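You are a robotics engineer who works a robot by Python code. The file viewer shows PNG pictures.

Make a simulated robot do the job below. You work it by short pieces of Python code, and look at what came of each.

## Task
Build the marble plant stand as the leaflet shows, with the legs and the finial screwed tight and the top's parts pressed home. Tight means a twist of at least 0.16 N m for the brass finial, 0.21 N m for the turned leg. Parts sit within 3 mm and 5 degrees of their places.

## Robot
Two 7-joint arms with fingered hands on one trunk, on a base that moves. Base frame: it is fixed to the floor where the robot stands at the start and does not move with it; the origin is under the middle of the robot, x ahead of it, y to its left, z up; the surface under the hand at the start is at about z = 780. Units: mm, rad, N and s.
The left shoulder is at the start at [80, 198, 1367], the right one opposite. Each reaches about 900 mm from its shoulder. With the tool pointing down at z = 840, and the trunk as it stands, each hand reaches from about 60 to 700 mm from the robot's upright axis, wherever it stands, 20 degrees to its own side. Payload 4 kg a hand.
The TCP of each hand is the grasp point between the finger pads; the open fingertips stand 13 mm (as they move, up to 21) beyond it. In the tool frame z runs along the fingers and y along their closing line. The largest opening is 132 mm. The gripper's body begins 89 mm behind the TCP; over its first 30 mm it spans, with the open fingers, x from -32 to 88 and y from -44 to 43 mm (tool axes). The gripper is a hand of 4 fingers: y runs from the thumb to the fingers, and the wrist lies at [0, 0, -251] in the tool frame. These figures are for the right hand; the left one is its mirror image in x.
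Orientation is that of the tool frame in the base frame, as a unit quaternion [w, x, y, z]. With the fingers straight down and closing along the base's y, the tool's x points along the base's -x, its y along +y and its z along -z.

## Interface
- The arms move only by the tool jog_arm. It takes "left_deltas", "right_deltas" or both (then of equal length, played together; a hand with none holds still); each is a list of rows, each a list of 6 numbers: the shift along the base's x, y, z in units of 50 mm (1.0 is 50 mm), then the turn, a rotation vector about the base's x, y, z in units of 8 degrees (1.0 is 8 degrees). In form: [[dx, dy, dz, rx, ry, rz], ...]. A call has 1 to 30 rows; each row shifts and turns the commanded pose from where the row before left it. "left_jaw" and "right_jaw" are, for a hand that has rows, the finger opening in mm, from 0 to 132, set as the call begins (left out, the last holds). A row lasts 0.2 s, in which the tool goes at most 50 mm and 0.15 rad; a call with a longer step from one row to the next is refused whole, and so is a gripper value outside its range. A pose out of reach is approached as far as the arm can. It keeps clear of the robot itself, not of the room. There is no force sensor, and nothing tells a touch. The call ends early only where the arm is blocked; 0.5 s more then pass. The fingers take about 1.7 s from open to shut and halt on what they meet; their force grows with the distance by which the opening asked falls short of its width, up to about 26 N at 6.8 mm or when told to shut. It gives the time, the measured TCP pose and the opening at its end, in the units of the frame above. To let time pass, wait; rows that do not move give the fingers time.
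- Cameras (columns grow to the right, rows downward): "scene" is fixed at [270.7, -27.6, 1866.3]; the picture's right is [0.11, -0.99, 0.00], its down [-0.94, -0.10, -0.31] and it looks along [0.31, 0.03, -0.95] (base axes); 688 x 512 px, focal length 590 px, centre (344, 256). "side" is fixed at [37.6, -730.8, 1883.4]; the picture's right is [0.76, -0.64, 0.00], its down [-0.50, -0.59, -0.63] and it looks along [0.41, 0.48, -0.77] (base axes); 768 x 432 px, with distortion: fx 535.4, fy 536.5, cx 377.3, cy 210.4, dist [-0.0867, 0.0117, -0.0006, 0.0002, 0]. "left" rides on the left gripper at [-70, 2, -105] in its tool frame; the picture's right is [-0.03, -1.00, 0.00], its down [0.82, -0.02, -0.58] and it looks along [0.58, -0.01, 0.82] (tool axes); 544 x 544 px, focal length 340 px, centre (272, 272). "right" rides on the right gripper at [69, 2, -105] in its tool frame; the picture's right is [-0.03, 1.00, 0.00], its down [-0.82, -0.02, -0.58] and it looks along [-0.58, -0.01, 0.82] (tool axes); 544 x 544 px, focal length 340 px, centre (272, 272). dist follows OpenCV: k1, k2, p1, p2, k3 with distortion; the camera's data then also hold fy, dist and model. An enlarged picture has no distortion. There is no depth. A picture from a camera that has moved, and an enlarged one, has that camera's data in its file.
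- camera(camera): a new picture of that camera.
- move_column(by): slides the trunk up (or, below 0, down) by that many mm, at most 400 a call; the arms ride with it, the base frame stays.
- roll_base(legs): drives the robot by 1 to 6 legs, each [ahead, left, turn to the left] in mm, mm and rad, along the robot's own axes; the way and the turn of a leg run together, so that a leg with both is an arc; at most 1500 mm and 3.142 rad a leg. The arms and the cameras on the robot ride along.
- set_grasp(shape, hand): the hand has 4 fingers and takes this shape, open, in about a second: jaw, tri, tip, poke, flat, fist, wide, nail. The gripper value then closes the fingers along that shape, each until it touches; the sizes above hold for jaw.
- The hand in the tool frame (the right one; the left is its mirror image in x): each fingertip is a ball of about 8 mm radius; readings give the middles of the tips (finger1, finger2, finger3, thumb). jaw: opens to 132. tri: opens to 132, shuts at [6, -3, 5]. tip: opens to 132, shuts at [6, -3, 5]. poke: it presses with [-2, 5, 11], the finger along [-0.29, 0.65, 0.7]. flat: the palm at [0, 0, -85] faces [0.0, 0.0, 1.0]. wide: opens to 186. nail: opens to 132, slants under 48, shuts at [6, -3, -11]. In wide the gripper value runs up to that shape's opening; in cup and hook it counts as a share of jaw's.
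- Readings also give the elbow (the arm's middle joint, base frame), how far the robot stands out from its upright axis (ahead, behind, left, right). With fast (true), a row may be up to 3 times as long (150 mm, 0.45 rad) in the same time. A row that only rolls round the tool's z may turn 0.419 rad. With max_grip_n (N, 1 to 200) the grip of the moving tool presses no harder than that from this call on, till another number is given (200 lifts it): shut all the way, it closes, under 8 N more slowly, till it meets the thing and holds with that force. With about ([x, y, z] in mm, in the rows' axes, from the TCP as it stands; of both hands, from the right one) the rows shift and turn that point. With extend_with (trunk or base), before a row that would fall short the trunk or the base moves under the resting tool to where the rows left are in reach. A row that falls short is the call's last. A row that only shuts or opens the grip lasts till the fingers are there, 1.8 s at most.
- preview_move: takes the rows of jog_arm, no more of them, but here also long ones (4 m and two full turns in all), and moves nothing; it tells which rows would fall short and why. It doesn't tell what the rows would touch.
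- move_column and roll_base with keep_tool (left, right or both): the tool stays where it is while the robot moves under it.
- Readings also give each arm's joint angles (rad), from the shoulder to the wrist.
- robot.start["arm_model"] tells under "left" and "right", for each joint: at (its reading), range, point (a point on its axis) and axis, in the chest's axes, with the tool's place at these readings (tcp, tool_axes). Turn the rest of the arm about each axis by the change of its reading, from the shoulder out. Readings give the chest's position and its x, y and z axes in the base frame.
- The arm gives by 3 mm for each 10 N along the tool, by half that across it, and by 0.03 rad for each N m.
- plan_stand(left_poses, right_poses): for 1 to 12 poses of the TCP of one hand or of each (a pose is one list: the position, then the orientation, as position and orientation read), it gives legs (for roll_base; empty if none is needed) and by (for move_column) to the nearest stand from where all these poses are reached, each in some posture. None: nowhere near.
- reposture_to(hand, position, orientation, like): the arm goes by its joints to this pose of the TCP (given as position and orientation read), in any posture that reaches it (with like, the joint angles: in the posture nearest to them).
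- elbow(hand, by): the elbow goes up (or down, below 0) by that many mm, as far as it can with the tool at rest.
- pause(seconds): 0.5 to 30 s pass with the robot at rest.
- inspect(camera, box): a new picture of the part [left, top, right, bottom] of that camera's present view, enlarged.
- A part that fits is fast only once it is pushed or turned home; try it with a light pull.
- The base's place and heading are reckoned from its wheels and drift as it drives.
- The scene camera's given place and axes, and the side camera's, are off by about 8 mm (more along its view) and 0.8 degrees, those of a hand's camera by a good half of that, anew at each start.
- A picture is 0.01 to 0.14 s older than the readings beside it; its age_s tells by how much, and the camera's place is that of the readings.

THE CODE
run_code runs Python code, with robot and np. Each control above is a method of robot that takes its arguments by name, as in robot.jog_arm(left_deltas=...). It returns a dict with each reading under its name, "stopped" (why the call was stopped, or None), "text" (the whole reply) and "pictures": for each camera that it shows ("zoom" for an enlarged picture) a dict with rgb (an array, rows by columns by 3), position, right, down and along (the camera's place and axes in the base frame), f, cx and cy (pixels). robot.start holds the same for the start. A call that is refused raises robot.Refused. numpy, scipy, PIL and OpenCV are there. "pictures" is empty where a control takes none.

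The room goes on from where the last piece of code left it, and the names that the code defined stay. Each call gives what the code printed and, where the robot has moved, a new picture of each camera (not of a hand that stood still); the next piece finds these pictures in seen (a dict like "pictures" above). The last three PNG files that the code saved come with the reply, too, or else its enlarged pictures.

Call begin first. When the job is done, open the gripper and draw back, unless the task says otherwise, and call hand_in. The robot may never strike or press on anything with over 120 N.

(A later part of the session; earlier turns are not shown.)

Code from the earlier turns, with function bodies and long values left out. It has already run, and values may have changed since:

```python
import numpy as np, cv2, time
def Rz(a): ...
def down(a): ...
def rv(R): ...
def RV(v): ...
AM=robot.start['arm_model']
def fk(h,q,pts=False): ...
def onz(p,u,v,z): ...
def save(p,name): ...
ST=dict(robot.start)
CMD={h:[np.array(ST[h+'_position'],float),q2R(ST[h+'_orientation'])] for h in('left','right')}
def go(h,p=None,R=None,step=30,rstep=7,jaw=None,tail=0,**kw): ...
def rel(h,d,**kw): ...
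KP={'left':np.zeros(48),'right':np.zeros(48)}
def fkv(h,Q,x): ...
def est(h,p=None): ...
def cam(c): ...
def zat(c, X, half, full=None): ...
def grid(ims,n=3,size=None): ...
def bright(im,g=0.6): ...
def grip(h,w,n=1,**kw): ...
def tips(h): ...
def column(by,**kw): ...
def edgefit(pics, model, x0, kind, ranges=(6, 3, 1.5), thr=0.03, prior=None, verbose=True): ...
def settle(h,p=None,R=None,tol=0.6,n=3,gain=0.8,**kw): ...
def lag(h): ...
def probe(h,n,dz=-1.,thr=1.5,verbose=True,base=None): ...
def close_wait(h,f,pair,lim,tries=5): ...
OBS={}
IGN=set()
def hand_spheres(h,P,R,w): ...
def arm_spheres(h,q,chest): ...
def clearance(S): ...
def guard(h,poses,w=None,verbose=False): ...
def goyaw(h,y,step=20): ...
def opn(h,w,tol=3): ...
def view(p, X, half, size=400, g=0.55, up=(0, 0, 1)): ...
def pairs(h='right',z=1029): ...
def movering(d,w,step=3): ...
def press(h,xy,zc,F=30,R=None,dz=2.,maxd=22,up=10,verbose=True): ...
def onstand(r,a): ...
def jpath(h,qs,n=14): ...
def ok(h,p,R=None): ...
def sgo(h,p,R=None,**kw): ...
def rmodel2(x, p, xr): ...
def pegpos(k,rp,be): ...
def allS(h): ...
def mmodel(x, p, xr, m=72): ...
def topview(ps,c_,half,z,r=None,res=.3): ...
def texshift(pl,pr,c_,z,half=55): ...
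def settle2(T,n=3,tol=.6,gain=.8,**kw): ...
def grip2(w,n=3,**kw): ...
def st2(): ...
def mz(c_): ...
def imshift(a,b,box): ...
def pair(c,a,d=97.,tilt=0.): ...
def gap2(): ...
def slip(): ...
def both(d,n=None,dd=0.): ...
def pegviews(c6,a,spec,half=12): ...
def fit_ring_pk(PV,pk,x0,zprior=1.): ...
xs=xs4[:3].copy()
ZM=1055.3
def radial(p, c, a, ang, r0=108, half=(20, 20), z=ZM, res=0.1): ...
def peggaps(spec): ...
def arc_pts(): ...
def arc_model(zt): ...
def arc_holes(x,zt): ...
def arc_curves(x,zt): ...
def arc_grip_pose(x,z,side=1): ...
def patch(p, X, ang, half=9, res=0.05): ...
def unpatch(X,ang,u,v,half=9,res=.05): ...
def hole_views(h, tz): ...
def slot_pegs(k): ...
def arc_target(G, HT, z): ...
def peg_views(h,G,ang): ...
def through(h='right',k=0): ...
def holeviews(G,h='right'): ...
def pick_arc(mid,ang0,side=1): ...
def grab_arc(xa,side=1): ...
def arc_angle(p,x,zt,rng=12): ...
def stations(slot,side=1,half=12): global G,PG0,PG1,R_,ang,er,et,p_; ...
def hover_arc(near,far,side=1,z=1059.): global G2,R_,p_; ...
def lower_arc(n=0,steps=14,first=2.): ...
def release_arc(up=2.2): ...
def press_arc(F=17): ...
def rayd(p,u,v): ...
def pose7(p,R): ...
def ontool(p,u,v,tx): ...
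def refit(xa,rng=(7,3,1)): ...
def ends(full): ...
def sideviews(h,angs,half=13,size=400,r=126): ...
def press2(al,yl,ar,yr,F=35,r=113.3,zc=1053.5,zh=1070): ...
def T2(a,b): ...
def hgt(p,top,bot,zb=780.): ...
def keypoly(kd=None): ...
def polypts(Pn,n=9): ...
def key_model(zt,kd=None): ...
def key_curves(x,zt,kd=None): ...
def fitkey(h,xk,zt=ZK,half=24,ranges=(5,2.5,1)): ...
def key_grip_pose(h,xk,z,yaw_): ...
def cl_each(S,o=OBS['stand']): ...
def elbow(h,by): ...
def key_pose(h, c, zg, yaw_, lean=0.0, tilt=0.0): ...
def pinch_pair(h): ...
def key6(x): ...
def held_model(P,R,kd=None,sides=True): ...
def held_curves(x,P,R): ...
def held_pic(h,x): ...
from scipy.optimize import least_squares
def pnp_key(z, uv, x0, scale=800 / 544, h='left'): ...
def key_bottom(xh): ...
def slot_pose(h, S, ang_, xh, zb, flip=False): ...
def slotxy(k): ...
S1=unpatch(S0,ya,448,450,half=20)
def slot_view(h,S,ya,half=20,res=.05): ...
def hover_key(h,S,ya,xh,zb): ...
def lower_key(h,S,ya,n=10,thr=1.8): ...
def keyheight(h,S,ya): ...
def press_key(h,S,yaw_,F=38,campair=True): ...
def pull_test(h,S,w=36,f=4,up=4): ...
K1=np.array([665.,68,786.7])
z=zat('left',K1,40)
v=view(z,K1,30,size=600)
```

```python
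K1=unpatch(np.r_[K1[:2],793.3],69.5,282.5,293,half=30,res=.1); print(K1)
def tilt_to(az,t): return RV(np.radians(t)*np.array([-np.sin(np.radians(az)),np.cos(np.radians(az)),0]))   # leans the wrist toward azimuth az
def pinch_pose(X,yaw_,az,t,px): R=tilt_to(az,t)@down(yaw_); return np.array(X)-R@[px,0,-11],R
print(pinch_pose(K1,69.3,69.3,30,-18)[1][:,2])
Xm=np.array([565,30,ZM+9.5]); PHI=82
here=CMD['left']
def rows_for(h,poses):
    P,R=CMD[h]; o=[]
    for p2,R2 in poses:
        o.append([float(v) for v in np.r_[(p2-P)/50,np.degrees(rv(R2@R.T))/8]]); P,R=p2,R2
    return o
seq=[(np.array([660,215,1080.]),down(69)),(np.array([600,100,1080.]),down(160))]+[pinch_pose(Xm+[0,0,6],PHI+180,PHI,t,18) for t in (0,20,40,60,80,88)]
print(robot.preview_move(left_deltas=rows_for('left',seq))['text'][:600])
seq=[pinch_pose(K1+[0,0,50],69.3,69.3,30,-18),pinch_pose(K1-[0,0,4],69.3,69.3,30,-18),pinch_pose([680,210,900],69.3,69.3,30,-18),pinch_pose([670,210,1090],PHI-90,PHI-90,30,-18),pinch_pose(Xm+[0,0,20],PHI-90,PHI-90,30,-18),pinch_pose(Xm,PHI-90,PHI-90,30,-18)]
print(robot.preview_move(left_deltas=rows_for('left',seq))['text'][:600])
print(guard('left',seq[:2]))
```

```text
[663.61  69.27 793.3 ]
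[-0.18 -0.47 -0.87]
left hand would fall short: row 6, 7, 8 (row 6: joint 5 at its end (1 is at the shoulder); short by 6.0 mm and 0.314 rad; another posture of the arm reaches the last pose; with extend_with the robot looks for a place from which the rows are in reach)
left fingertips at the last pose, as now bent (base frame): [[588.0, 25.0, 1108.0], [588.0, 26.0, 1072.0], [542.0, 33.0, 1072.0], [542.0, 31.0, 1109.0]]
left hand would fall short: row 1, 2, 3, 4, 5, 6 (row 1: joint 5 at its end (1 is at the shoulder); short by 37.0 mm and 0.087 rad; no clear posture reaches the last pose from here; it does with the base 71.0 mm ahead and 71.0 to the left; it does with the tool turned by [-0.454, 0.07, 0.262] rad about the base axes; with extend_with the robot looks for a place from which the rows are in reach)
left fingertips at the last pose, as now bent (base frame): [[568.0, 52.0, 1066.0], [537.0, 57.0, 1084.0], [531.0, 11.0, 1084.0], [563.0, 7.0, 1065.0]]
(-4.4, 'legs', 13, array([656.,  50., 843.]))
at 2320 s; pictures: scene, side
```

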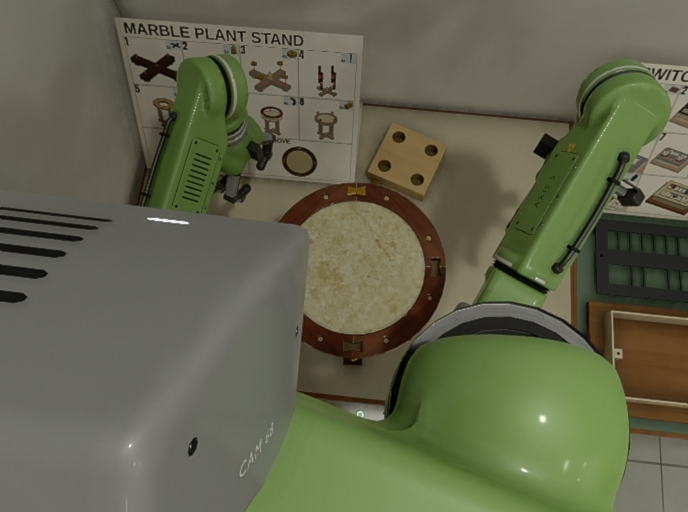

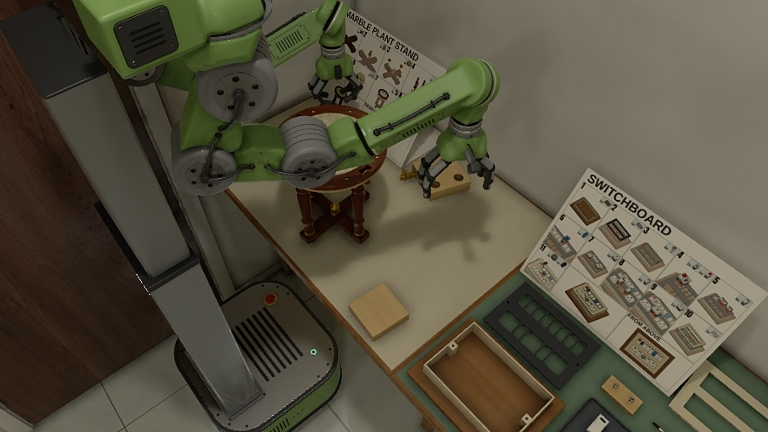

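```python
print(ST['left_joint angles'],ST['left_elbow'],[j['range'] for j in robot.start['arm_model']['left']['joints']] if 'joints' in robot.start['arm_model']['left'] else robot.start['arm_model']['left'].keys())
elbow('left',-60); print(ST['left_joint angles'])
def pv(h,seq):
    t=robot.preview_move(**{h+'_deltas':rows_for(h,seq)})['text']; return 'ok' if 'every row is in reach' in t else t[:150].replace('\n',' ')
for t_ in (18,24,30):
    seq=[pinch_pose([680,160,900],69.3,69.3,t_,-18),pinch_pose(K1+[0,0,40],69.3,69.3,t_,-18),pinch_pose(K1-[0,0,4],69.3,69.3,t_,-18)]; print('pick',t_,pv('left',seq))
for PHI in (60,90,120,210,240,270,300,330,0,30):
    y_=(PHI+180)%360
    if y_>330: y_-=360
    seq=[(np.array([660,215,1080.]),down(69)),(np.array([600,100,1080.]),down((69+y_)/2))]+[pinch_pose(Xm+[0,0,6],y_,PHI,t,18) for t in (0,20,40,55,70,80)]
    print(PHI,pv('left',seq))
```

```text
[-0.218, -0.236, 0.951, 1.178, 2.208, 2.429, -1.094] [382.2, 271.9, 1148.0] dict_keys(['at', 'range', 'point', 'axis', 'slides', 'tcp', 'tool_axes'])
elbow [] [384.7, 272.6, 1140.8] (84.8, 'stand', 22)
[-0.218, -0.223, 0.937, 1.21, 2.162, 2.491, -1.14]
pick 18 left hand would fall short: row 3 (row 3: joint 5 at its end (1 is at the shoulder); short by 28.0 mm and 0.0 rad; another posture of the arm reaches 
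pick 24 left hand would fall short: row 2, 3 (row 2: joint 3, 5 at its end (1 is at the shoulder); short by 30.0 mm and 0.017 rad; another posture of the arm 
pick 30 left hand would fall short: row 2, 3 (row 2: joint 5 at its end (1 is at the shoulder); short by 74.0 mm and 0.0 rad; another posture of the arm reach
60 left hand would fall short: row 6, 7, 8 (row 6: joint 5, 6 at its end (1 is at the shoulder); short by 1.0 mm and 0.07 rad; another posture of the arm
90 left hand would fall short: row 6, 7, 8 (row 6: joint 5 at its end (1 is at the shoulder); short by 5.0 mm and 0.262 rad; another posture of the arm r
120 left hand would fall short: row 3, 4, 5, 6, 7, 8 (row 3: joint 6, 7 at its end (1 is at the shoulder); short by 6.0 mm and 0.105 rad; another posture 
210 left hand would fall short: row 6, 7, 8 (row 6: the arm would meet the other arm; short by 3.0 mm and 0.122 rad; another posture of the arm reaches th
240 left hand would fall short: row 6, 7, 8 (row 6: the arm would meet the other arm; short by 5.0 mm and 0.227 rad; the last pose is in reach with the tr
270 left hand would fall short: row 4, 5, 6, 7, 8 (row 4: joint 3, 6 at its end (1 is at the shoulder); short by 5.0 mm and 0.209 rad; no clear posture re
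300 left hand would fall short: row 4, 5, 6, 7, 8 (row 4: joint 3, 6 at its end (1 is at the shoulder); short by 7.0 mm and 0.262 rad; no clear posture re
330 left hand would fall short: row 4, 5, 6, 7, 8 (row 4: joint 3, 6 at its end (1 is at the shoulder); short by 7.0 mm and 0.262 rad; no clear posture re
0 left hand would fall short: row 4, 5, 6, 7, 8 (row 4: joint 3, 6 at its end (1 is at the shoulder); short by 5.0 mm and 0.227 rad; no clear posture re
30 left hand would fall short: row 5, 6, 7, 8 (row 5: joint 3, 6 at its end (1 is at the shoulder); short by 6.0 mm and 0.244 rad; the last pose is in re
at 2322 s; pictures: scene, side
```

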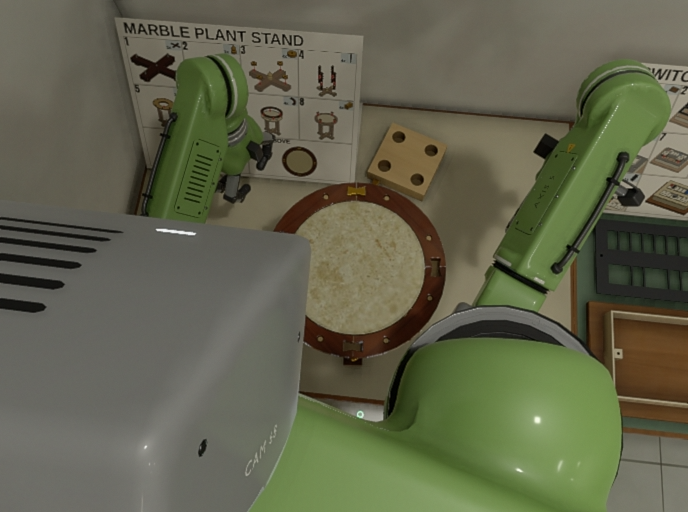

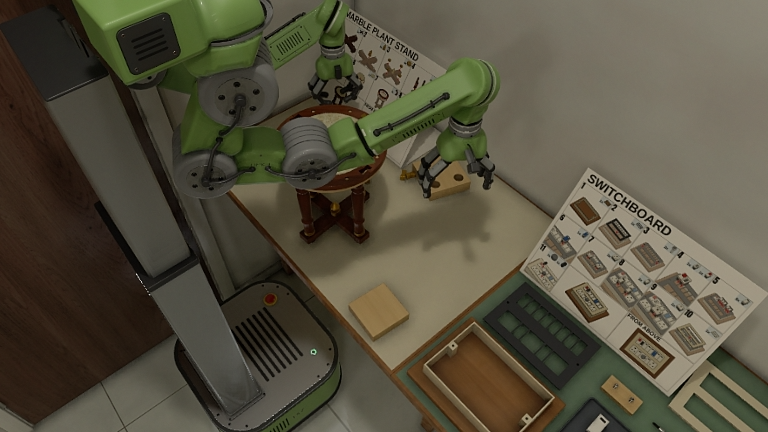

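```python
am=robot.start['arm_model']['left']
for k in ('at','range','point','axis','tcp','tool_axes'): print(k,np.round(np.array(am[k]),2).tolist())
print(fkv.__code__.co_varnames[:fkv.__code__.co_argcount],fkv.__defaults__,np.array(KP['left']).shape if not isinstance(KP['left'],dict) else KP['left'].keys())
print(hand_spheres('left',np.zeros(3),np.eye(3),30).round(0).tolist())
```

```text
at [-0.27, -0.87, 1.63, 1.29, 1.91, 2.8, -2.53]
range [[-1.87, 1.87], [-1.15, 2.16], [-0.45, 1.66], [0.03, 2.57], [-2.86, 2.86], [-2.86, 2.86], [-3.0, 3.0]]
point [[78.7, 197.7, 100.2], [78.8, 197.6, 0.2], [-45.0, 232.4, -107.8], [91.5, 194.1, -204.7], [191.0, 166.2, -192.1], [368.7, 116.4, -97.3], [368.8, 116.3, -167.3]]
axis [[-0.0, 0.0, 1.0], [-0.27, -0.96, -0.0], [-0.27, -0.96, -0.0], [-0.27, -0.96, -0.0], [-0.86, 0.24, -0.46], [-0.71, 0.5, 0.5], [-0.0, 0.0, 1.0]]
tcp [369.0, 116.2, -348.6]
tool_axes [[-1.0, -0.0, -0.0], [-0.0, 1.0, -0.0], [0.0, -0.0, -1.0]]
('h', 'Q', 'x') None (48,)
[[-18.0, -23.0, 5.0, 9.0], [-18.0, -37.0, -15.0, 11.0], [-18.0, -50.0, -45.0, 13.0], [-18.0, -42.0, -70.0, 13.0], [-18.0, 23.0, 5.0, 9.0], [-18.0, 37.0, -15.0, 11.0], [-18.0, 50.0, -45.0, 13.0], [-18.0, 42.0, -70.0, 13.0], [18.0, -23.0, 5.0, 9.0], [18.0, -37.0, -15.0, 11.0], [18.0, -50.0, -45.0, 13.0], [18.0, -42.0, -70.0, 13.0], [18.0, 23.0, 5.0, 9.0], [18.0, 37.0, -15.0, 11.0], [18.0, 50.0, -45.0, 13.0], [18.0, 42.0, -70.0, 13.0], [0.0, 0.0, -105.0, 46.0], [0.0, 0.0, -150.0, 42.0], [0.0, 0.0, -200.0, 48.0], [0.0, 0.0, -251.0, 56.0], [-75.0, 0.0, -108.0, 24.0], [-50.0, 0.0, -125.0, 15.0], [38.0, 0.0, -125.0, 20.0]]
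at 2322 s; pictures: none, as the robot has not moved
```

```python
import time
A_ch=np.array(ST['chest axes']).T; U_,_,V_=np.linalg.svd(A_ch); A_ch=U_@V_
def sol(h,P,R,chest,q0,w=.6,clear=True):
    rg=np.array(AM[h]['range'])
    def f(q):
        p,Rt=fk(h,q); m=np.minimum(q-rg[:,0],rg[:,1]-q); return np.r_[A_ch@p+chest-P,200*rv(A_ch@Rt@R.T),w*np.exp(-4*m[:6]),.02*(q-q0)]
    s=least_squares(f,np.clip(q0,rg[:,0]+.01,rg[:,1]-.01),bounds=(rg[:,0],rg[:,1]),max_nfev=60); e=np.linalg.norm(s.fun[:6]); m=np.minimum(s.x-rg[:,0],rg[:,1]-s.x)
    return s.x,e,m.min(),int(m.argmin())+1
q0=np.array(ST['left_joint angles']); t0=time.time()
for t_ in (15,22,30):
  P,R=pinch_pose(K1-[0,0,4],69.3,69.3,t_,-18)
  for bx,by in ((130,90),(215,90),(215,130),(130,130)):
    o=[]
    for cz in (1180,1240,1300,1360,1420):
        ch=np.array([bx,by,cz],float); q,e,m,j=sol('left',P,R,ch,q0); S=np.vstack([hand_spheres('left',P,R,26),arm_spheres('left',q,ch)])
        o.append('%d: e%.0f m%.2f j%d c%.0f'%(cz,e,m,j,cl_each(S).min()))
    print(t_,bx,by,' | '.join(o))
print(time.time()-t0)
```

```text
15 130 90 1180: e0 m0.38 j5 c-7 | 1240: e0 m0.31 j5 c-9 | 1300: e0 m0.15 j5 c-22 | 1360: e0 m0.01 j5 c-30 | 1420: e23 m0.00 j5 c-38
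15 215 90 1180: e0 m0.39 j6 c-2 | 1240: e0 m0.38 j5 c-3 | 1300: e0 m0.25 j5 c-6 | 1360: e0 m0.10 j5 c-18 | 1420: e5 m0.00 j5 c-24
15 215 130 1180: e0 m0.40 j5 c1 | 1240: e0 m0.37 j5 c0 | 1300: e0 m0.21 j5 c-4 | 1360: e0 m0.07 j5 c-11 | 1420: e10 m0.00 j5 c-21
15 130 130 1180: e0 m0.38 j5 c-5 | 1240: e0 m0.26 j5 c-8 | 1300: e0 m0.11 j5 c-19 | 1360: e5 m0.00 j5 c-27 | 1420: e30 m0.00 j5 c-40
22 130 90 1180: e0 m0.30 j5 c18 | 1240: e0 m0.18 j5 c11 | 1300: e0 m0.03 j5 c-1 | 1360: e18 m0.00 j5 c-21 | 1420: e43 m0.00 j5 c-29
22 215 90 1180: e0 m0.31 j5 c22 | 1240: e0 m0.29 j5 c22 | 1300: e0 m0.12 j5 c14 | 1360: e3 m0.00 j5 c1 | 1420: e26 m0.00 j5 c-17
22 215 130 1180: e0 m0.31 j5 c26 | 1240: e0 m0.24 j5 c25 | 1300: e0 m0.08 j5 c19 | 1360: e9 m0.00 j5 c4 | 1420: e31 m0.00 j5 c-14
22 130 130 1180: e0 m0.28 j5 c20 | 1240: e0 m0.13 j5 c14 | 1300: e2 m0.00 j5 c2 | 1360: e25 m0.00 j5 c-19 | 1420: e49 m0.00 j5 c-31
30 130 90 1180: e0 m0.20 j5 c46 | 1240: e0 m0.03 j5 c35 | 1300: e17 m0.00 j5 c11 | 1360: e40 m0.00 j5 c-10 | 1420: e65 m0.00 j5 c-18
30 215 90 1180: e0 m0.22 j5 c52 | 1240: e0 m0.14 j5 c50 | 1300: e4 m0.00 j5 c36 | 1360: e25 m0.00 j5 c12 | 1420: e48 m0.00 j5 c-5
30 215 130 1180: e0 m0.21 j5 c56 | 1240: e0 m0.07 j5 c53 | 1300: e11 m0.00 j5 c36 | 1360: e32 m0.00 j5 c13 | 1420: e55 m0.00 j5 c-5
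30 130 130 1180: e0 m0.12 j5 c49 | 1240: e4 m0.00 j5 c36 | 1300: e25 m0.00 j5 c10 | 1360: e48 m0.00 j5 c-10 | 1420: e72 m0.00 j5 c-20
7.539433479309082
at 2322 s; pictures: none, as the robot has not moved
```

```python
t0=time.time(); res=[]
for PHI,X in ((180,(700,310)),(160,(700,250)),(135,(710,200)),(200,(700,370)),(110,(660,170))):
  for bx in (-60,40,140,215):
    o=[]
    for cz in (1100,1200,1300):
        ch=np.array([bx,90,cz],float); q=np.array([-0.2,-0.4,1.2,1.1,2.0,2.5,1.5]); y_=(PHI+180)%360; 
        if y_>330: y_-=360
        q[6]=np.clip(-1.1+np.radians(y_-69),-2.9,2.9); mm=9; ee=0; cc=999; jj=0
        for t in (0,20,40,58,75):
            P,R=pinch_pose(np.r_[X,791],y_,PHI,t,18); q,e,m,j=sol('left',P,R,ch,q); S=np.vstack([hand_spheres('left',P,R,26),arm_spheres('left',q,ch)])
            if m<mm: mm,jj=m,j
            ee=max(ee,e); cc=min(cc,clearance(S)[0])
        o.append('%d: e%.0f m%.2f j%d c%.0f'%(cz,ee,mm,jj,cc))
    print(PHI,bx,' | '.join(o))
print(time.time()-t0)
```

```text
180 -60 1100: e39 m0.00 j5 c109 | 1200: e50 m0.00 j5 c110 | 1300: e73 m0.00 j5 c101
180 40 1100: e10 m0.00 j5 c107 | 1200: e13 m0.00 j5 c104 | 1300: e13 m0.00 j5 c112
180 140 1100: e10 m0.00 j5 c113 | 1200: e13 m0.00 j5 c107 | 1300: e13 m0.00 j5 c105
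180 215 1100: e12 m0.00 j5 c119 | 1200: e13 m0.00 j5 c110 | 1300: e13 m0.00 j5 c105
160 -60 1100: e59 m0.00 j5 c61 | 1200: e59 m0.00 j3 c60 | 1300: e73 m0.00 j3 c52
160 40 1100: e53 m0.00 j5 c68 | 1200: e58 m0.00 j5 c63 | 1300: e52 m0.00 j5 c69
160 140 1100: e49 m0.00 j5 c78 | 1200: e53 m0.00 j5 c72 | 1300: e47 m0.00 j5 c68
160 215 1100: e46 m0.00 j4 c85 | 1200: e48 m0.00 j5 c79 | 1300: e44 m0.00 j5 c75
135 -60 1100: e167 m0.00 j7 c38 | 1200: e192 m0.00 j7 c64 | 1300: e221 m0.00 j7 c78
135 40 1100: e141 m0.00 j7 c35 | 1200: e166 m0.00 j7 c40 | 1300: e194 m0.00 j7 c70
135 140 1100: e123 m0.00 j7 c46 | 1200: e149 m0.00 j7 c44 | 1300: e177 m0.00 j7 c50
135 215 1100: e113 m0.00 j7 c53 | 1200: e140 m0.00 j7 c53 | 1300: e170 m0.00 j7 c48
200 -60 1100: e41 m0.24 j5 c119 | 1200: e53 m0.14 j5 c119 | 1300: e75 m0.05 j5 c119
200 40 1100: e0 m0.40 j5 c122 | 1200: e0 m0.34 j5 c122 | 1300: e13 m0.13 j5 c122
200 140 1100: e0 m0.34 j6 c125 | 1200: e0 m0.33 j5 c125 | 1300: e0 m0.26 j5 c124
200 215 1100: e0 m0.14 j3 c125 | 1200: e0 m0.31 j5 c125 | 1300: e0 m0.24 j5 c125
110 -60 1100: e149 m0.00 j5 c-12 | 1200: e172 m0.00 j5 c0 | 1300: e200 m0.00 j5 c19
110 40 1100: e123 m0.00 j5 c-6 | 1200: e148 m0.00 j5 c-8 | 1300: e178 m0.00 j7 c4
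110 140 1100: e103 m0.00 j5 c3 | 1200: e124 m0.00 j5 c0 | 1300: e153 m0.00 j7 c-0
110 215 1100: e95 m0.00 j5 c12 | 1200: e112 m0.00 j5 c8 | 1300: e132 m0.00 j7 c7
24.00721764564514
at 2322 s; pictures: none, as the robot has not moved
```

```python
def evalpath(h,poses,ch,q):
    mm=9; ee=0; cc=999; jj=0; ym=-999; zm=9999
    for P,R in poses:
        q,e,m,j=sol(h,P,R,ch,q); Sa=arm_spheres(h,q,ch); S=np.vstack([hand_spheres(h,P,R,26),Sa])
        if m<mm: mm,jj=m,j
        ee=max(ee,e); cc=min(cc,clearance(S)[0]); ym=max(ym,(S[:,1]+S[:,3]).max()); zm=min(zm,(S[16:,2]-S[16:,3]).min())
    return 'e%.0f m%.2f j%d c%.0f y%.0f z%.0f'%(ee,mm,jj,cc,ym,zm)
for PHI,X in ((200,(690,300)),(200,(680,270)),(210,(680,310)),(195,(690,290))):
  for by in (90,130):
    for cz in (1170,1230):
        ch=np.array([215,by,cz],float); q=np.array([-0.2,-0.4,1.2,1.1,2.0,2.5,-1.1+np.radians(PHI+180-360-69)])
        a_=evalpath('left',[pinch_pose(np.r_[X,791],PHI-180,PHI,t,18) for t in (0,20,40,58,75)],ch,q)
        q[6]=-1.1+np.radians(PHI-90-69); b_=evalpath('left',[pinch_pose(np.r_[X,791],PHI-90,PHI-90,t,-18) for t in (12,24)],ch,q)
        print(PHI,X,by,cz,'turn:',a_,'| set:',b_)
```

```text
200 (690, 300) 90 1170 turn: e0 m0.33 j6 c57 y391 z781 | set: e0 m0.29 j5 c130 y432 z832
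200 (690, 300) 90 1230 turn: e0 m0.50 j5 c57 y388 z781 | set: e0 m0.27 j5 c127 y432 z832
200 (690, 300) 130 1170 turn: e0 m0.33 j6 c57 y443 z781 | set: e0 m0.29 j5 c148 y432 z832
200 (690, 300) 130 1230 turn: e0 m0.50 j6 c57 y440 z781 | set: e0 m0.25 j5 c146 y432 z832
200 (680, 270) 90 1170 turn: e0 m0.32 j6 c30 y404 z781 | set: e0 m0.29 j5 c115 y402 z832
200 (680, 270) 90 1230 turn: e0 m0.49 j6 c30 y400 z781 | set: e0 m0.27 j5 c113 y402 z832
200 (680, 270) 130 1170 turn: e0 m0.32 j6 c30 y451 z781 | set: e0 m0.30 j5 c126 y402 z831
200 (680, 270) 130 1230 turn: e0 m0.50 j6 c30 y447 z781 | set: e0 m0.24 j5 c125 y402 z832
210 (680, 310) 90 1170 turn: e0 m0.32 j6 c30 y397 z781 | set: e0 m0.30 j5 c137 y436 z832
210 (680, 310) 90 1230 turn: e0 m0.49 j6 c30 y394 z781 | set: e0 m0.25 j5 c134 y436 z832
210 (680, 310) 130 1170 turn: e0 m0.31 j6 c30 y445 z781 | set: e0 m0.30 j5 c153 y436 z824
210 (680, 310) 130 1230 turn: e0 m0.49 j6 c30 y442 z781 | set: e0 m0.23 j5 c151 y436 z832
195 (690, 290) 90 1170 turn: e0 m0.33 j6 c67 y389 z781 | set: e0 m0.29 j5 c126 y424 z832
195 (690, 290) 90 1230 turn: e0 m0.43 j5 c67 y387 z781 | set: e0 m0.28 j5 c122 y424 z832
195 (690, 290) 130 1170 turn: e0 m0.34 j6 c67 y443 z781 | set: e0 m0.29 j5 c142 y424 z832
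195 (690, 290) 130 1230 turn: e0 m0.50 j6 c67 y439 z781 | set: e0 m0.27 j5 c140 y424 z832
at 2322 s; pictures: none, as the robot has not moved
```

```python
sgo('left',[690,240,1080],None,step=25); sgo('right',[620,-380,1085],None,step=25)
dz=1230-ST['chest position'][2]
for h in ('left','right'):
    S=allS(h); print(h,[round(cl_each(S+[0,0,dz*f_,0]).min()) for f_ in (0,.25,.5,.75,1)],ST[h+'_elbow'],(S[:,2]-S[:,3]).min()+dz)
S=np.vstack([allS('left'),allS('right')])
if min(cl_each(S+[0,0,dz*f_,0]).min() for f_ in (.25,.5,.75,1))>35: column(dz)
print(est('left')[0],est('right')[0])
```

```text
left [131, 122, 96, 74, 69] [398.5, 276.3, 1233.0] 866.4314505671587
right [166, 123, 86, 58, 47] [391.8, -187.7, 1253.0] 868.8890856787905
chest [214.3, 89.5, 1232.9] []
[687.71 241.47 880.57] [ 617.65 -382.18  883.83]
at 2328 s; pictures: scene, right, left, side
```

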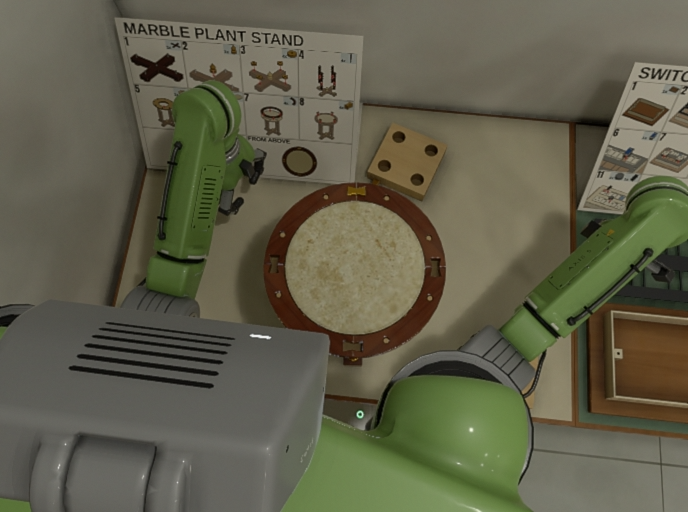

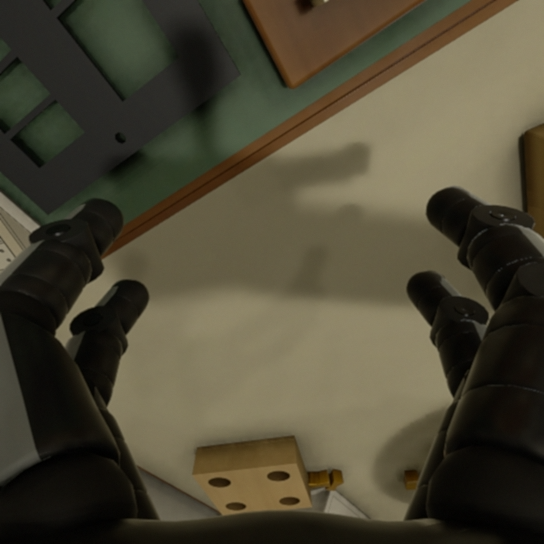

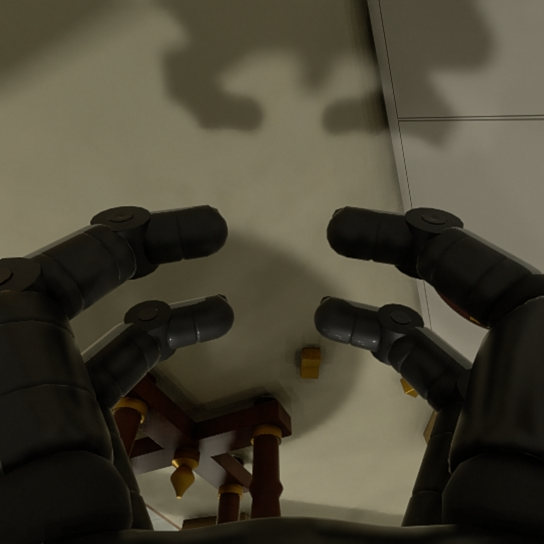

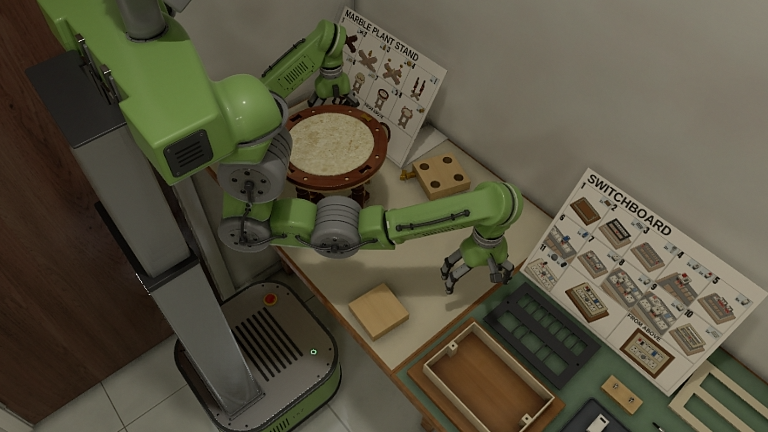

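```python
OBS.pop('legs')
for k in range(4):
    for nm,r_,rad,z1 in (('leg',90,17,1012),('arm',100,24,816),('arm2',65,22,816)):
        c_=xs[:2]+[2,-2]+(Rz(xs[2]+90*k)@[r_,0,0])[:2]; OBS['%s%d'%(nm,k)]=(c_[0],c_[1],rad,780,z1)
opn('left',30); TK=25; AK=69.3; eK=Rz(AK)@[1,0,0]
X=np.r_[K1[:2],790]
seq=[pinch_pose(X+90*eK+[0,0,60],AK,AK,TK,-18),pinch_pose(X+20*eK+[0,0,32],AK,AK,TK,-18),pinch_pose(X+[0,0,20],AK,AK,TK,-18),pinch_pose(X,AK,AK,TK,-18)]
print(pv('left',seq),guard('left',seq))
for s_ in seq[:2]: sgo('left',*s_,step=15); print(clearance(allS('left')),clearance(allS('right')),ST['left_joint angles'],ST['chest position'])
settle('left',n=1); z=zat('left',K1,40); save(patch(z,K1,AK,half=30,res=.1),'a.png')
```

```text
open 30.2 [ 23.1  22.9 -22.8 -23. ] 0
ok (-7.6, 'arm0', 12, array([656.,  50., 808.]))
(65.1, 'stand', 32) (47.8, 'stand', 26) [-0.155, -0.101, 1.056, 0.955, 2.545, 2.601, -1.122] [214.8, 88.7, 1243.5]
(12.3, 'arm0', 12) (46.8, 'stand', 26) [-0.314, -0.093, 0.899, 1.105, 2.656, 2.459, -0.866] [215.1, 89.5, 1237.6]
at 2333 s; pictures: scene, left, side, a.png
```

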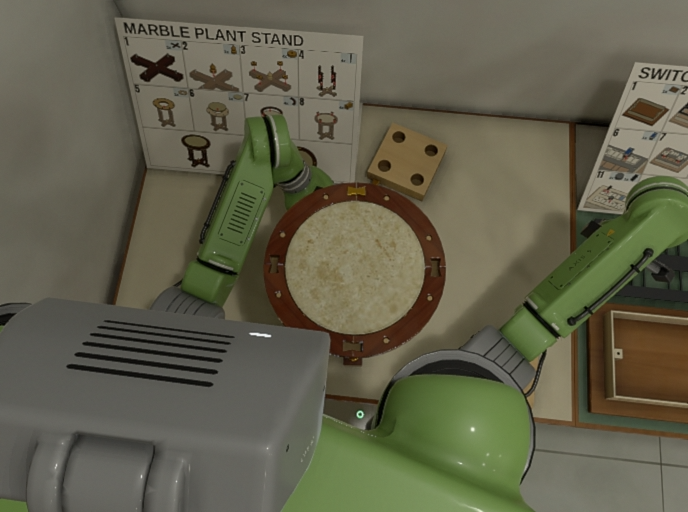

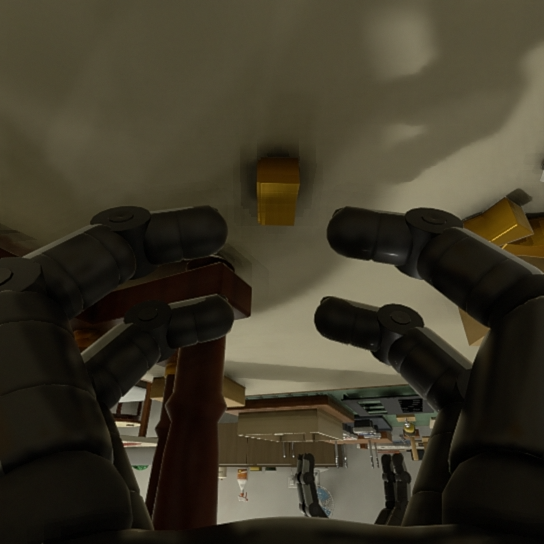

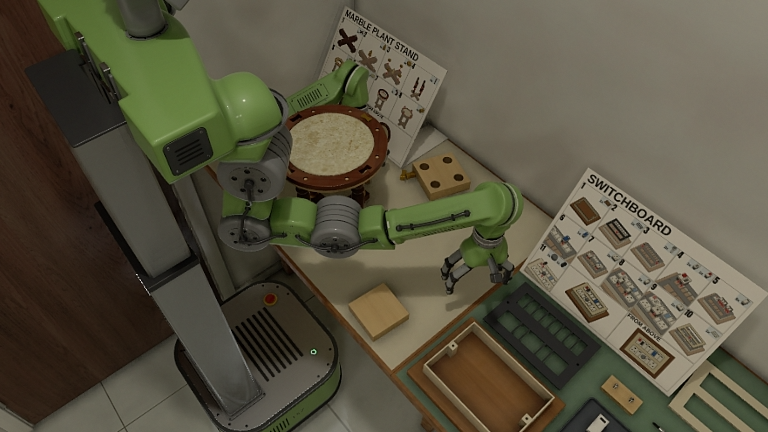

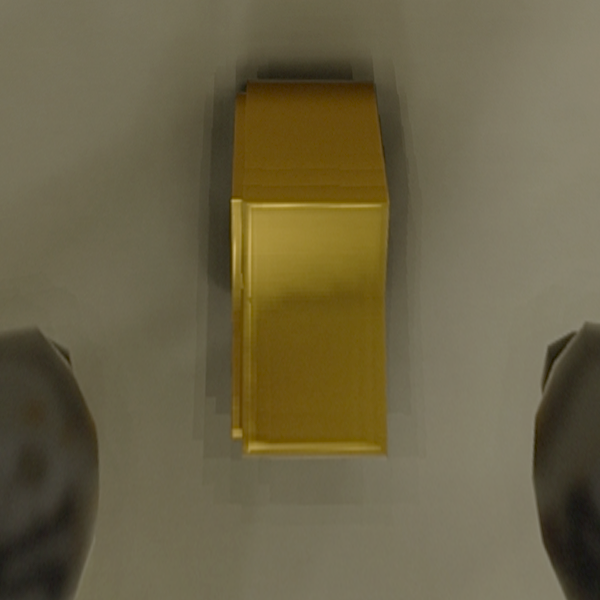

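```python
K1=unpatch(K1,AK,310,329,half=30,res=.1); print(K1)
f_=cam('left'); C1=onz(f_,221,263,811.7); C2=onz(f_,252,288,811.7); C3=onz(f_,130,283,811.7); print(C1,C2,C3)
X=np.r_[K1[:2],790]+7.5*eK
P,R=pinch_pose(X,AK,AK,TK,-18)
Tt=tips('left'); print(Tt)
for sg in (1,-1):
    for nm,t_,rad in (('tip',[18,23*sg,-11],9),('dip',[18,40*sg,-19],11),('pip',[18,60*sg,-43],13)):
        W=P+R@t_; u=(C3-C1)/np.linalg.norm(C3-C1); s=max(0,(W-C1)@u); dxy=np.linalg.norm((W-C1-s*u)[:2]); print(sg,nm,W.round(0),round(np.hypot(dxy,max(0,W[2]-811.7))-rad,1))
zz=zat('left',C1,40); save(view(zz,C1,30,size=500)['rgb'],'a.png')
```

```text
[663.52  66.2  793.3 ]
[637.53  61.19 811.7 ] [640.83  36.2  811.7 ] [590.74  59.26 811.7 ]
[[-18.4  23.1 -11.1]
 [ 17.8  22.9 -10.9]
 [ 17.7 -22.8 -11. ]
 [-19.3 -23.  -10.6]]
1 tip [633.  51. 805.] 1.2
1 dip [618.  60. 812.] -10.1
1 pip [603.  77. 834.] 15.1
-1 tip [676.  35. 805.] 37.9
-1 dip [693.  32. 812.] 52.0
-1 pip [716.  34. 834.] 72.6
at 2333 s; pictures: a.png
```

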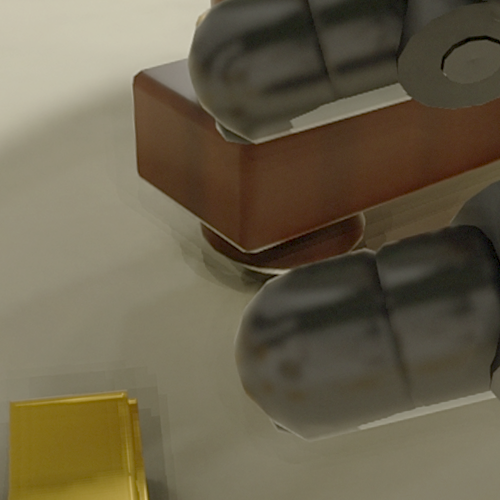

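```python
v=view(zz,C1,30,size=500); C1=onz(v,243,145,811.7); C2=onz(v,134,75,811.7); print(C1,C2,np.linalg.norm(C1-C2),'expected arm side',xs[:2]+(Rz(xs[2])@[112,13,0])[:2])
u=-Rz(xs[2])@[1,0,0]
def armgap(P,R,w):
    o=[]
    for nm,t_,rad in (('tip',[18,w/2+8,-11],9),('dip',[18,w/2+25,-19],11),('pip',[18,w/2+45,-43],13)):
        W=P+R@t_; s=max(0,(W-C1)@u); dxy=np.linalg.norm((W-C1-s*u)[:2]); o.append((nm,round(np.hypot(dxy,max(0,W[2]-811.7))-rad,1)))
    return o
print(armgap(P,R,30),armgap(P,R,24),armgap(P,R,-6))
```

```text
[624.1   35.47 811.7 ] [626.69   4.31 811.7 ] 31.27222530504982 expected arm side [627.23  33.22]
[('tip', np.float64(8.8)), ('dip', np.float64(14.0)), ('pip', np.float64(35.6))] [('tip', np.float64(9.6)), ('dip', np.float64(12.7)), ('pip', np.float64(34.4))] [('tip', np.float64(18.4)), ('dip', np.float64(10.3)), ('pip', np.float64(28.6))]
at 2333 s; pictures: none, as the robot has not moved
```

```python
IGN.update(['arm0','arm20'])
try:
    P,R=pinch_pose(X+6*eK+[0,0,16],AK,AK,TK,-18); sgo('left',P,R,step=8)
    P,R=pinch_pose(X+[0,0,5],AK,AK,TK,-18); settle('left',P,R,step=4,n=2); i0=bright(cam('left')['rgb'])
    b0=lag('left')[2]; L=probe('left',9,dz=-1,thr=1.6,base=b0); zc=CMD['left'][0][2]+L[-1]; print('tip z at contact',zc-P[2]+795,clearance(allS('left')),ST['left_joint angles'])
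    settle('left',np.r_[P[:2],zc+.6],R,step=2,n=2)
    close_wait('left',5,(0,3),34); i1=bright(cam('left')['rgb'])
    rel('left',4*eK+[0,0,12],step=3); print(tips('left')); i2=bright(cam('left')['rgb'])
finally: IGN.clear()
save(grid([i0,i1,i2],3),'a.png')
```

```text
probe cmd z 784.6 [-0.1 -0.6 -0.1  0.1  0.9  0.4  0.9  1.8]
tip z at contact 788.8057227276018 (9.1, 'leg0', 12) [-0.353, -0.059, 0.789, 1.127, 2.726, 2.342, -0.78]
gap 27.9 6.8 [12.9, 7.6, -7.7, -15.0]
gap 27.9 6.5 [12.9, 6.0, -6.4, -15.0]
[[-18.3  12.9 -10.1]
 [ 17.5   6.1 -11.8]
 [ 17.6  -6.5 -11.9]
 [-18.6 -14.3 -11.8]]
at 2347 s; pictures: scene, left, side, a.png
```

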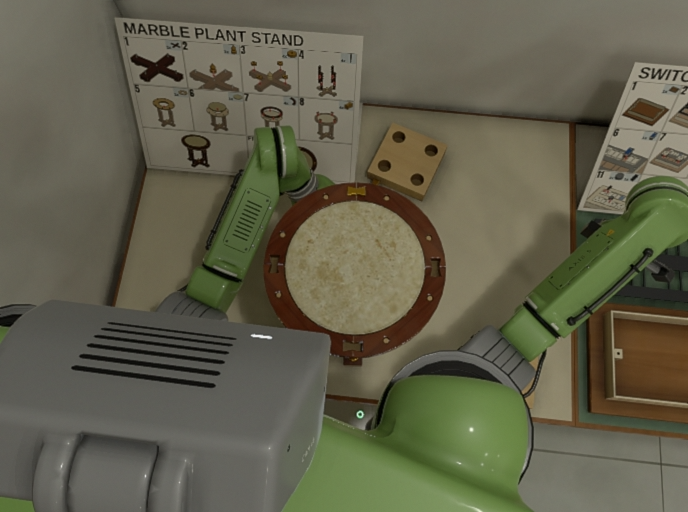

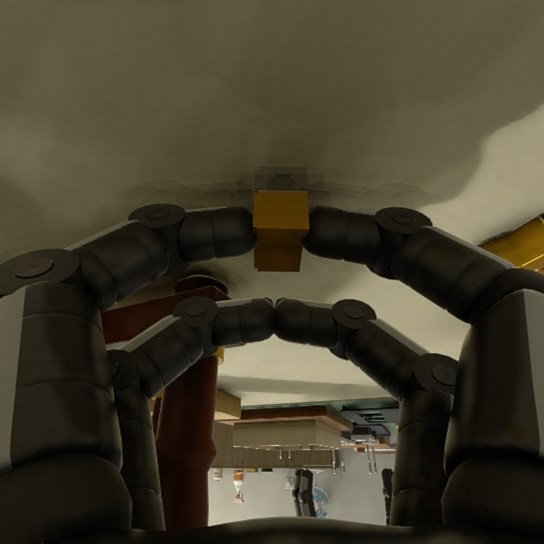

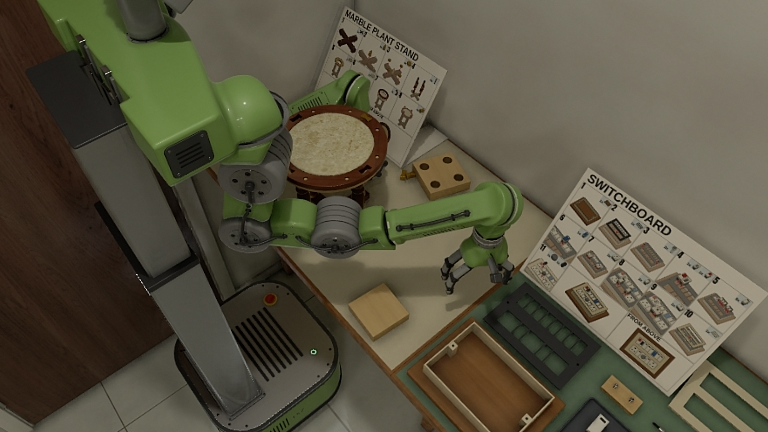

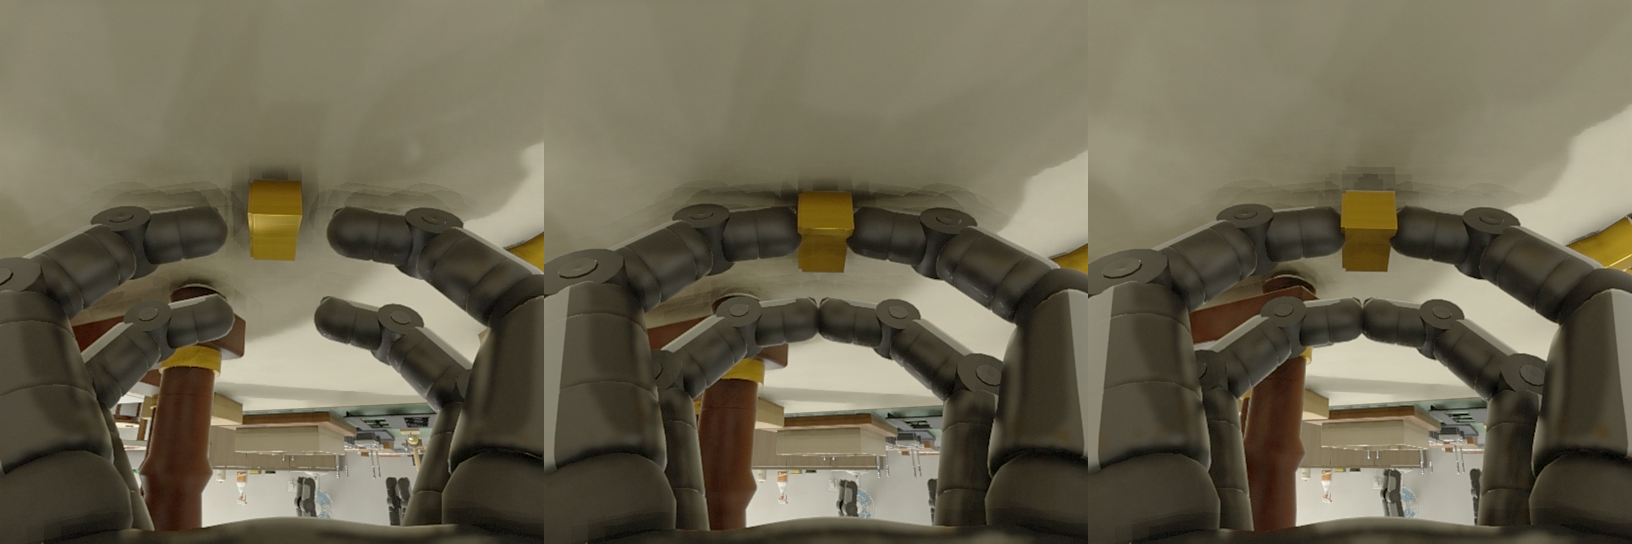

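```python
PHI=197; A2=PHI-90; e2=Rz(A2)@[1,0,0]; X2=np.array([690,285,789.4])+7.5*e2
seq=[pinch_pose(X+40*eK+[0,0,20],AK,AK,TK,-18),pinch_pose([690,200,812],85,85,TK,-18),pinch_pose(X2+[0,0,15],A2,A2,TK,-18),pinch_pose(X2+[0,0,3],A2,A2,TK,-18)]
print(pv('left',seq))
IGN.update(['arm0','arm20','leg0']); sgo('left',*seq[0],step=10); IGN.clear()
for s_ in seq[1:3]: sgo('left',*s_,step=15)
settle('left',*seq[3],step=4,n=2); b0=lag('left')[2]; L=probe('left',7,dz=-1,thr=1.3,base=b0); zc=CMD['left'][0][2]+L[-1]; print('tip z at contact',zc-seq[3][0][2]+792.4)
rel('left',[0,0,L[-1]-b0]); opn('left',32); rel('left',[0,0,25],step=5)
S=allS('left'); print((S[:,1]+S[:,3]).max())
K1=X2-7.5*e2; K1[2]=793.3
z=zat('left',K1,40); save(patch(z,K1,A2,half=30,res=.1),'a.png')
```

```text
ok
probe cmd z 786.0 [0.1 0.2 0.6 1.1]
tip z at contact 789.5445682769157
open 31.3 [ 23.7  23.7 -24.1 -23.8] 0
429.13691893825956
at 2360 s; pictures: scene, left, side, a.png
```

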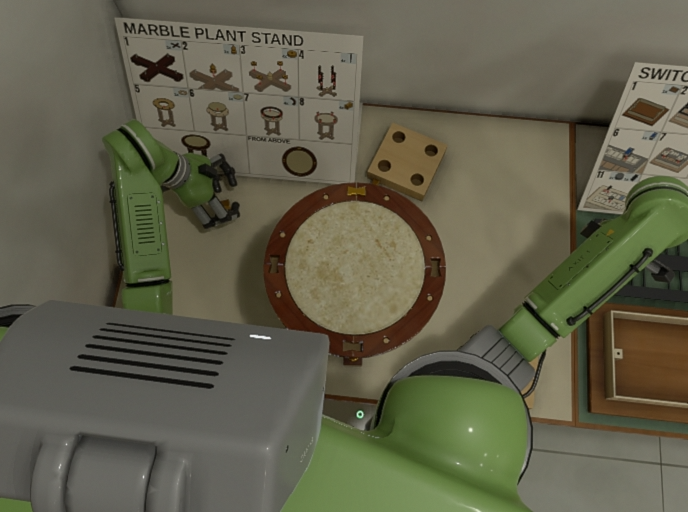

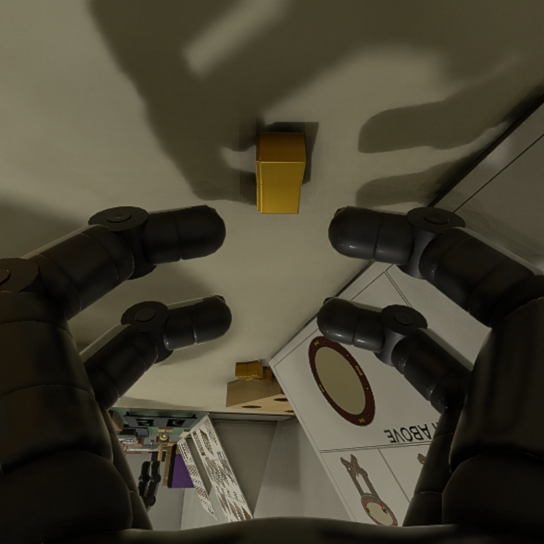

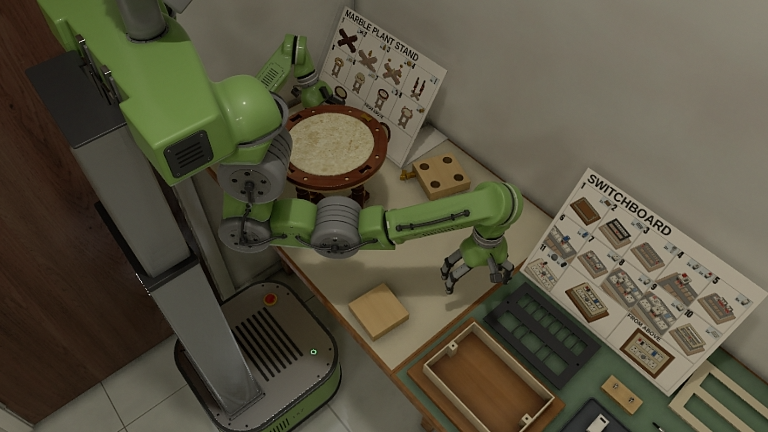

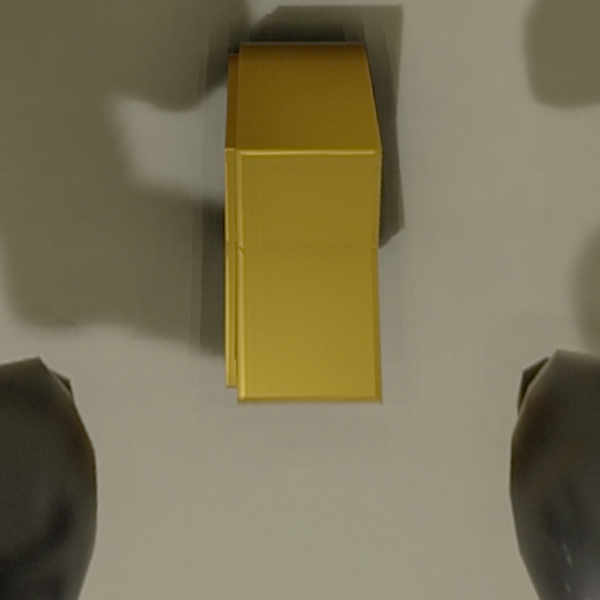

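```python
K1=unpatch(K1,A2,304.5,277,half=30,res=.1); print(K1); YE=PHI-180+.3; eE=Rz(YE)@[1,0,0]
X3=np.r_[K1[:2],789.4]+2.2*eE
sgo('left',*pinch_pose(np.r_[K1[:2],850],80,A2,12,0),step=15); opn('left',38); sgo('left',*pinch_pose(X3+[0,0,45],YE,PHI,0,18),step=15)
print(pv('left',[pinch_pose(X3,YE,PHI,0,18)]+[pinch_pose(X3+[0,0,8],YE,PHI,t,18) for t in (0,15,30,45,58,70)]))
settle('left',*pinch_pose(X3+[0,0,14],YE,PHI,0,18),step=8,n=2); i0=bright(cam('left')['rgb'])
z=zat('left',K1,40); save(grid([i0,patch(z,K1,A2,half=27.2,res=.1)],2),'a.png')
```

```text
[689.76 287.33 793.3 ]
open 37.1 [ 26.8  26.8 -27.  -26.9] 0
ok
at 2367 s; pictures: scene, left, side, a.png
```

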